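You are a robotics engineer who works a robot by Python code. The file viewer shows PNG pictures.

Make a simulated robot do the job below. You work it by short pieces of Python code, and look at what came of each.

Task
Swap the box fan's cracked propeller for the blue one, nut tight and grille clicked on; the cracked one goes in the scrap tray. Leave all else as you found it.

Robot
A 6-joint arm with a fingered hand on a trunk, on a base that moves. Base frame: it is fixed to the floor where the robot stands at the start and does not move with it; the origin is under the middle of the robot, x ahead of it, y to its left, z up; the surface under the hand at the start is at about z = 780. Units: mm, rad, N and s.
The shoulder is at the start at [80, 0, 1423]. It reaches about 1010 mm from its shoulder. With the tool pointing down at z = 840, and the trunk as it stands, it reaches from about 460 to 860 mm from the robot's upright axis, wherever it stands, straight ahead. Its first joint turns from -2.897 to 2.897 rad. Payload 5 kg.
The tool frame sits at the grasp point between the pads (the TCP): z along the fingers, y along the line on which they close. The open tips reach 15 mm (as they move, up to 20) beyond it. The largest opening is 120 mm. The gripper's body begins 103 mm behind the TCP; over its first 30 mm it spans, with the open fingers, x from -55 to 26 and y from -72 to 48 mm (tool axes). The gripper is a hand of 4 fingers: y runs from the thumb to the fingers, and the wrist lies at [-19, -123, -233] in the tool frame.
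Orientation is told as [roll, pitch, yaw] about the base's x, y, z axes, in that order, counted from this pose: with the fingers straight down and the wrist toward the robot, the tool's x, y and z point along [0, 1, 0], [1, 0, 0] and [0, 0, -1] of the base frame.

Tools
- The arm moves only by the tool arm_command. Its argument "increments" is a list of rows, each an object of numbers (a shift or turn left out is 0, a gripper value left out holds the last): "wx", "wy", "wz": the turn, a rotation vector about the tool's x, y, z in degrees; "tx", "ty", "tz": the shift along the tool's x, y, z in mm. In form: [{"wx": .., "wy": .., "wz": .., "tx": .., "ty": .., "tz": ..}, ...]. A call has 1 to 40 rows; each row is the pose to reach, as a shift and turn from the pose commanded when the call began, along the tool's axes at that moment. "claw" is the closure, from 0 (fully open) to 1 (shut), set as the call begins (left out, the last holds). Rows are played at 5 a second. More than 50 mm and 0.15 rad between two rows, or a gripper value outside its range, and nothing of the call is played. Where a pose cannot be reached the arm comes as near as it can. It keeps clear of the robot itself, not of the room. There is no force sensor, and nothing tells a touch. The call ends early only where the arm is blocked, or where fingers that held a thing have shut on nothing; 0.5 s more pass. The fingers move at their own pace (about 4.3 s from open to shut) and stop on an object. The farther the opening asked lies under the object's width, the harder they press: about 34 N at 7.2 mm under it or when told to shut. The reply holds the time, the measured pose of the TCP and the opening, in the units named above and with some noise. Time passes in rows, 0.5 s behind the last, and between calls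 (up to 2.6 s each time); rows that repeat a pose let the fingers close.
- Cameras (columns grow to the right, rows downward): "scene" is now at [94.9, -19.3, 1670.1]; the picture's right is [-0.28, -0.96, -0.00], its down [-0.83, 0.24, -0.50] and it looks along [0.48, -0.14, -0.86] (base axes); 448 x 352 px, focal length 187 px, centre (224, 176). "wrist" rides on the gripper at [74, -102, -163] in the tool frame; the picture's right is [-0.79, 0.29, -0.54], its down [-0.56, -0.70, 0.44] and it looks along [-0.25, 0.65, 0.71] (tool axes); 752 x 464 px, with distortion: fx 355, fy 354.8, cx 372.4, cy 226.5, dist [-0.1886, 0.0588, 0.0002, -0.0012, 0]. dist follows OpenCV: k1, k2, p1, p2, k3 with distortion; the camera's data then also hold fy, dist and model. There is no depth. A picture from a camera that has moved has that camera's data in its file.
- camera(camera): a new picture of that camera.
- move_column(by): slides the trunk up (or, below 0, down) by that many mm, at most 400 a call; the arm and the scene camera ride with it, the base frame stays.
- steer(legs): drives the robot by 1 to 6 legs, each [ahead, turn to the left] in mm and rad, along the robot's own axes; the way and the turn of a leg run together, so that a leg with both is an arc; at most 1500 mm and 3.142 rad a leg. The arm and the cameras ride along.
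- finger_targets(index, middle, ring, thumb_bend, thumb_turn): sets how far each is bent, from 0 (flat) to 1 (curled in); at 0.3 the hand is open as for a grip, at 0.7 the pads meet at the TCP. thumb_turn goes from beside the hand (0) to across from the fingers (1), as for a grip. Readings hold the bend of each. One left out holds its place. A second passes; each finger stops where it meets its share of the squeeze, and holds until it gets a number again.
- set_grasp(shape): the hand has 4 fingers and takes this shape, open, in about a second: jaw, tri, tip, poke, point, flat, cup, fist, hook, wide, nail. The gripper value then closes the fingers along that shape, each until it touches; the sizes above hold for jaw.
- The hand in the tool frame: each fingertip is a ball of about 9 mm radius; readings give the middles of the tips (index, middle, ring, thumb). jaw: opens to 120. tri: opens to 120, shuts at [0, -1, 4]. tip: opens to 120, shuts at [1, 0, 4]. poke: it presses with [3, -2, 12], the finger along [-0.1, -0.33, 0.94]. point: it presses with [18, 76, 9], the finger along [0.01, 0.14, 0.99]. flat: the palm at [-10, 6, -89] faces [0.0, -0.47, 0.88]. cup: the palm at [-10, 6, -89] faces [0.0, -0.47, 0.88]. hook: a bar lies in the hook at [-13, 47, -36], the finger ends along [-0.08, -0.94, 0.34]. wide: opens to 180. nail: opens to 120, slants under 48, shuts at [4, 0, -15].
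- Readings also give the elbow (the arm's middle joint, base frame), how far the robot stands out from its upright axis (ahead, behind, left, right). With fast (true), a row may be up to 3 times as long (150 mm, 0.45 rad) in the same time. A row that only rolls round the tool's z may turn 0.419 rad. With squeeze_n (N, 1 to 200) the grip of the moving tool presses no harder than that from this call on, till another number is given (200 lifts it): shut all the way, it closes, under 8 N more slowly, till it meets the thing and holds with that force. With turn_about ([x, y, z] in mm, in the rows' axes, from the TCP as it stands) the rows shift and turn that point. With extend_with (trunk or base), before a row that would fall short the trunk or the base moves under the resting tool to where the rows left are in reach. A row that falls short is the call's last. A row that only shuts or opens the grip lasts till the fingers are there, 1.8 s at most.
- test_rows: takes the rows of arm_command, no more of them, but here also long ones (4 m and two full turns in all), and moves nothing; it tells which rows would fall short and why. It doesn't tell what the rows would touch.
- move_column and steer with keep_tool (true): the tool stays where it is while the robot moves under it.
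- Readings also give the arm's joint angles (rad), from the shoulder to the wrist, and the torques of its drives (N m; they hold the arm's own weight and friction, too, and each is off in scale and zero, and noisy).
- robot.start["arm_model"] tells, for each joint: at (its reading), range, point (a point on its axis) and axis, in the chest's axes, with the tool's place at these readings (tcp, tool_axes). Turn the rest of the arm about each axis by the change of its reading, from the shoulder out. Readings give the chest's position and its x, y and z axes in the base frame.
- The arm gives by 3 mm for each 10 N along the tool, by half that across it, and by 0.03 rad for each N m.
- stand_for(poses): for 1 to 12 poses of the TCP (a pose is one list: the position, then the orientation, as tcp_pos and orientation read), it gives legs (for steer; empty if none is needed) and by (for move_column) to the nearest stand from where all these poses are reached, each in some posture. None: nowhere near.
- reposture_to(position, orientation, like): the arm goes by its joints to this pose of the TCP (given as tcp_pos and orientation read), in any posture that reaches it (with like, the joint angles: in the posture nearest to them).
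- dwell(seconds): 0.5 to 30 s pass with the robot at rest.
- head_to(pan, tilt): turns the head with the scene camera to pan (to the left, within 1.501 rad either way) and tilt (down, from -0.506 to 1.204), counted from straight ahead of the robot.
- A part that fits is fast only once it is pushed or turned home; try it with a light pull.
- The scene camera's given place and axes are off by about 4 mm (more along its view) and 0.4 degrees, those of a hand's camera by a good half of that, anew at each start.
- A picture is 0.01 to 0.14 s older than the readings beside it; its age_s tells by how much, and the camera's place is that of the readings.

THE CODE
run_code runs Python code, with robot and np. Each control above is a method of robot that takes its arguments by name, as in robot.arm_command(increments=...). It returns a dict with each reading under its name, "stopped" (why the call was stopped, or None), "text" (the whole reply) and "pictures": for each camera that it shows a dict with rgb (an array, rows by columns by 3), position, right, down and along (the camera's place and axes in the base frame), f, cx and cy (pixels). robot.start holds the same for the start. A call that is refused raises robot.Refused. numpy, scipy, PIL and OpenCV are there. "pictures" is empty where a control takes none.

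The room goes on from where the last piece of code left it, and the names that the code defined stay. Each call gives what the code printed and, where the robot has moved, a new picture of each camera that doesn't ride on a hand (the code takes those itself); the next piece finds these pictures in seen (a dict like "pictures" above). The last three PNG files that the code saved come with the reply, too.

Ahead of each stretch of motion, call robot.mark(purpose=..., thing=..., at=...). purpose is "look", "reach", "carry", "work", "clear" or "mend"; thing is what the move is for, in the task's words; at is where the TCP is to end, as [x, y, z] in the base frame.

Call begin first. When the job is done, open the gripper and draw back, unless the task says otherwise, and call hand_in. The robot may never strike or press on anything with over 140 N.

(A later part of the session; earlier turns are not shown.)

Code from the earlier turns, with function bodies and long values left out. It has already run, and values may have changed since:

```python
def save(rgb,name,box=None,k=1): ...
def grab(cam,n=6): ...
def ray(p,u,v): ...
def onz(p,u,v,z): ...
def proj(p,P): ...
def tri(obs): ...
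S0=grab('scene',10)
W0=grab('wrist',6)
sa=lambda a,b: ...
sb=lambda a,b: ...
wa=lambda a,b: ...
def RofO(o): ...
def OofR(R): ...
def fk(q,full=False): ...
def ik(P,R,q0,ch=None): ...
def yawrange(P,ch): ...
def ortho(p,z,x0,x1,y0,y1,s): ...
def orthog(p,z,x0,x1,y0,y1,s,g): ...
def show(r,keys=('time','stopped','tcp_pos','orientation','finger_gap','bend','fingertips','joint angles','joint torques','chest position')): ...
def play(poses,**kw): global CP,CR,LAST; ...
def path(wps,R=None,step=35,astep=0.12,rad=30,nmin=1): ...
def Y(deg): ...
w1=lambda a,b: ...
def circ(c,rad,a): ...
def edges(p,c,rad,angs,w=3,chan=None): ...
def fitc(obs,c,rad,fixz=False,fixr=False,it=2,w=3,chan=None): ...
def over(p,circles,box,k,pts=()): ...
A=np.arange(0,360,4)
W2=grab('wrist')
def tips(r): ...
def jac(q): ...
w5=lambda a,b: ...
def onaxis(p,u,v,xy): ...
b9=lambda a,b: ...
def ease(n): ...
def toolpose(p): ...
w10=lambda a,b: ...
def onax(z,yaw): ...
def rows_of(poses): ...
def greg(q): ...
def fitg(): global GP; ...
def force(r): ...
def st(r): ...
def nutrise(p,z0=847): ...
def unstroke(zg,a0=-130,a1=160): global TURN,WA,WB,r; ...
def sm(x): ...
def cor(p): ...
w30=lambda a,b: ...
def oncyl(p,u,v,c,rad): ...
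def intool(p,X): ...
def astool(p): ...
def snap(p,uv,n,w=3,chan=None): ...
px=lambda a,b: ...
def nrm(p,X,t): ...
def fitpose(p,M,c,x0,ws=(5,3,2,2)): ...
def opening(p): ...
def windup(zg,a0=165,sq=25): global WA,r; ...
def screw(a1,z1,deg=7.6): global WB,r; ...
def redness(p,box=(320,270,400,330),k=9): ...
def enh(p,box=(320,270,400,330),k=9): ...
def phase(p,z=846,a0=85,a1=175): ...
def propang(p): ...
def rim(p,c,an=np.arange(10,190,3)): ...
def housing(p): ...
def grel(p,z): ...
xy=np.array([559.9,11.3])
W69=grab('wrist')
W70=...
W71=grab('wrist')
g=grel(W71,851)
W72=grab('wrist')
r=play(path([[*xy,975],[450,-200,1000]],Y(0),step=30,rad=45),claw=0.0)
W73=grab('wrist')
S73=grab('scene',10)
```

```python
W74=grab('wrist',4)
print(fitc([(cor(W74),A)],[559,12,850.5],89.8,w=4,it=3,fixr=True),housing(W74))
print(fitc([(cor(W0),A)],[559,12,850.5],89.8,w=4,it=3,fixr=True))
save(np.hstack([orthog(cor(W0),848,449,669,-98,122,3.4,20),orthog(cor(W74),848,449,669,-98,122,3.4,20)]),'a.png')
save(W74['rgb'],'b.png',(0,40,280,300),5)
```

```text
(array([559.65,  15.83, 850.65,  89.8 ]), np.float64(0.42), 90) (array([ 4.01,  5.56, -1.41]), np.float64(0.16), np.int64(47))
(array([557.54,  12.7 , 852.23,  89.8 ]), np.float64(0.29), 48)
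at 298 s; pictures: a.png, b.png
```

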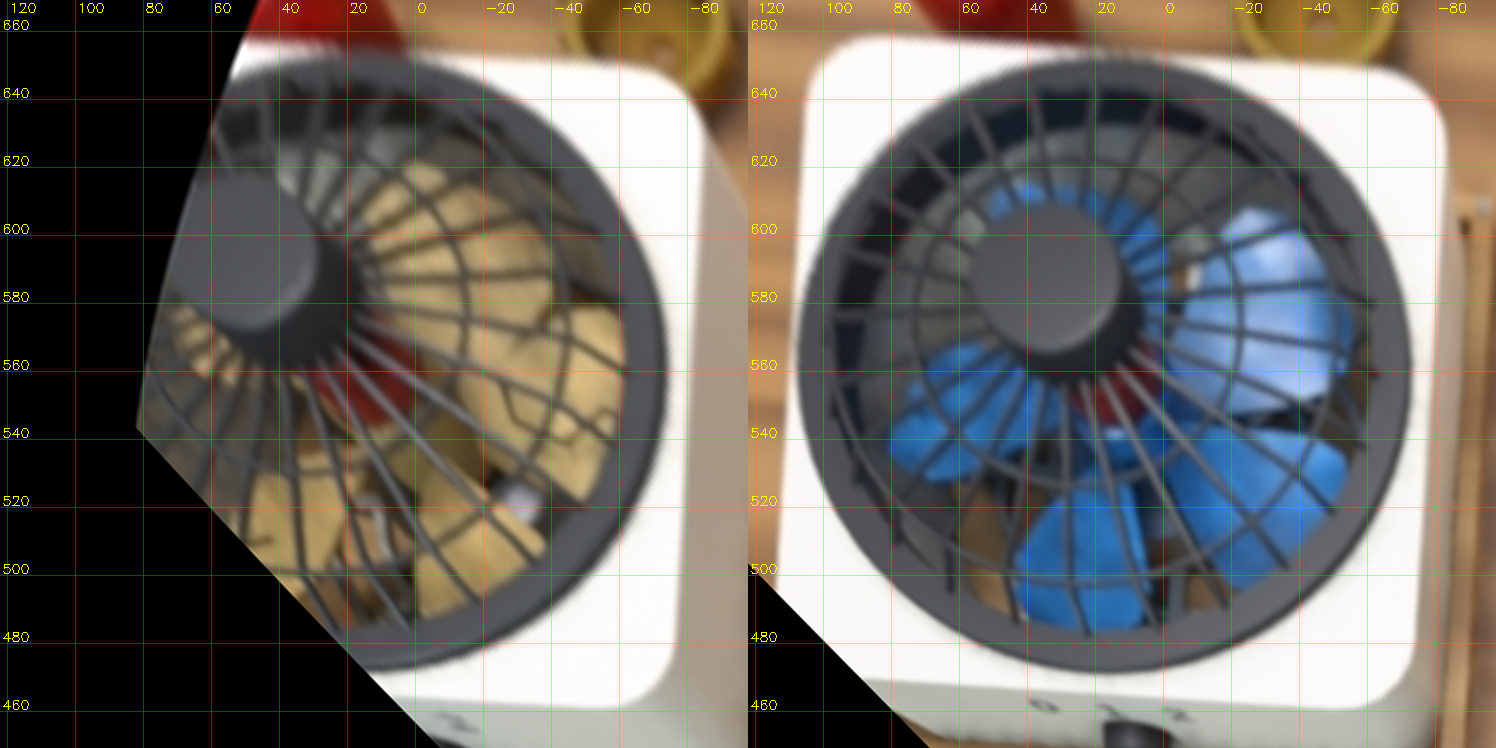

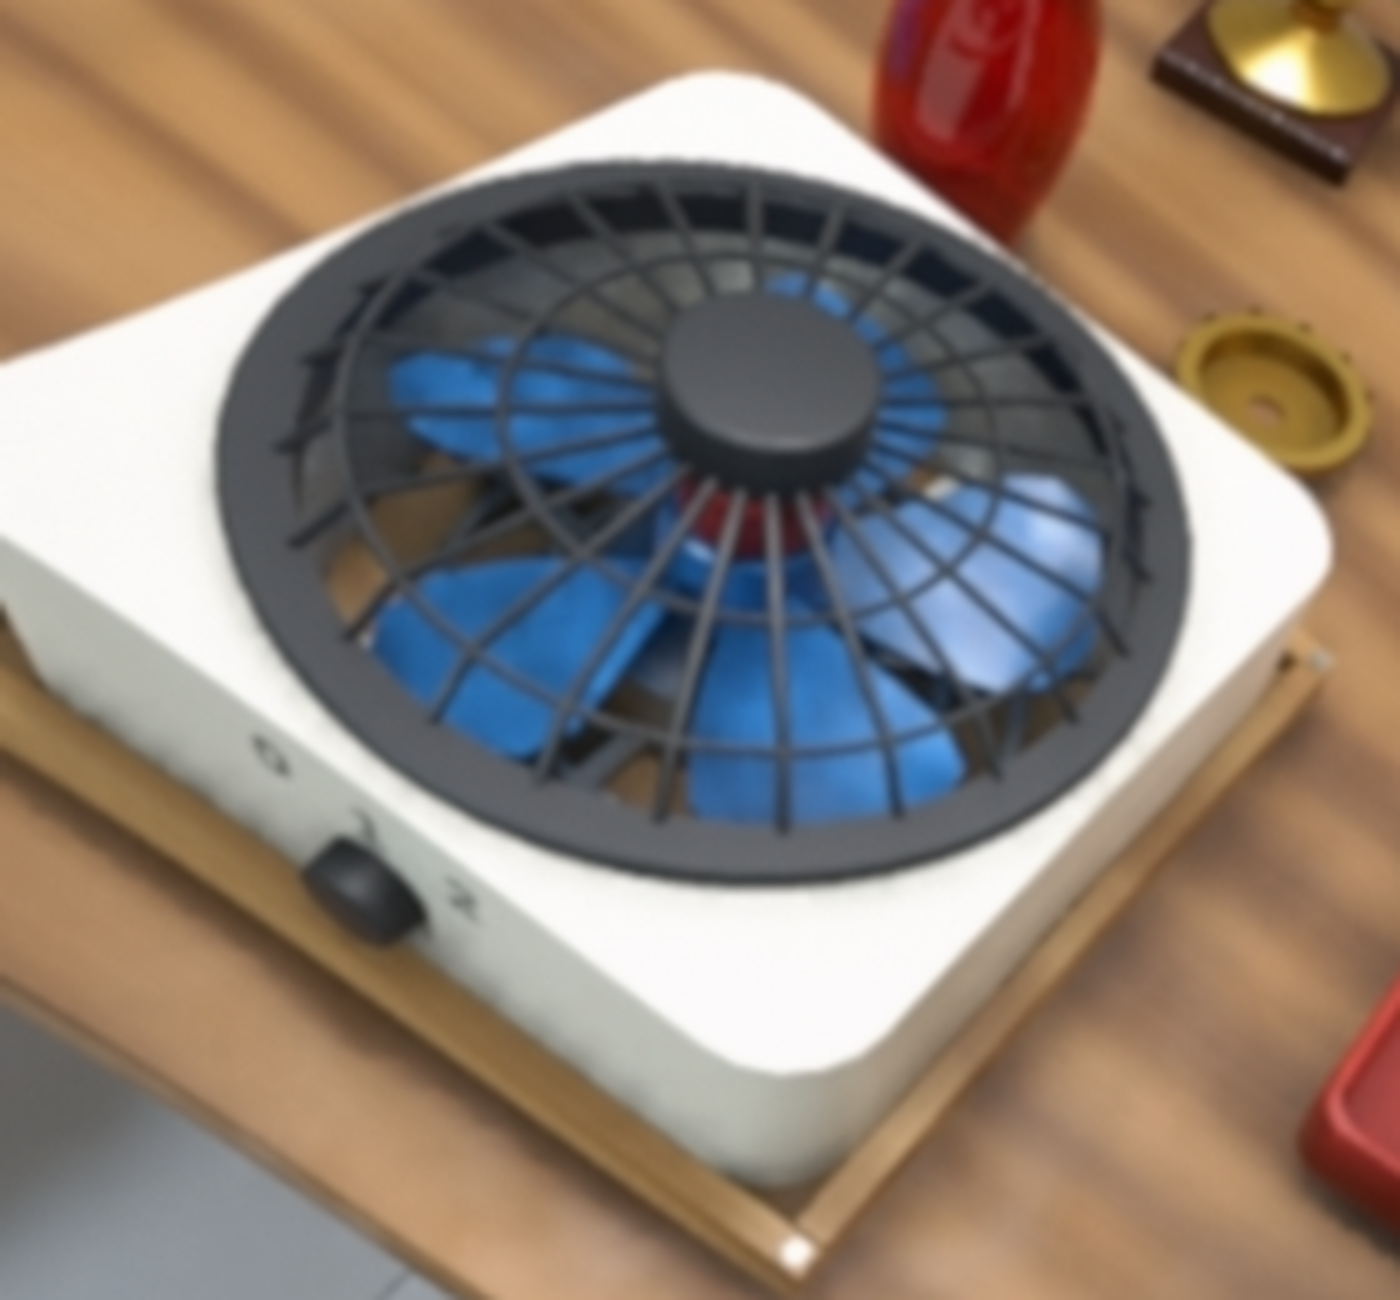

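Request:
hand_in()

```text
Handed in.
```

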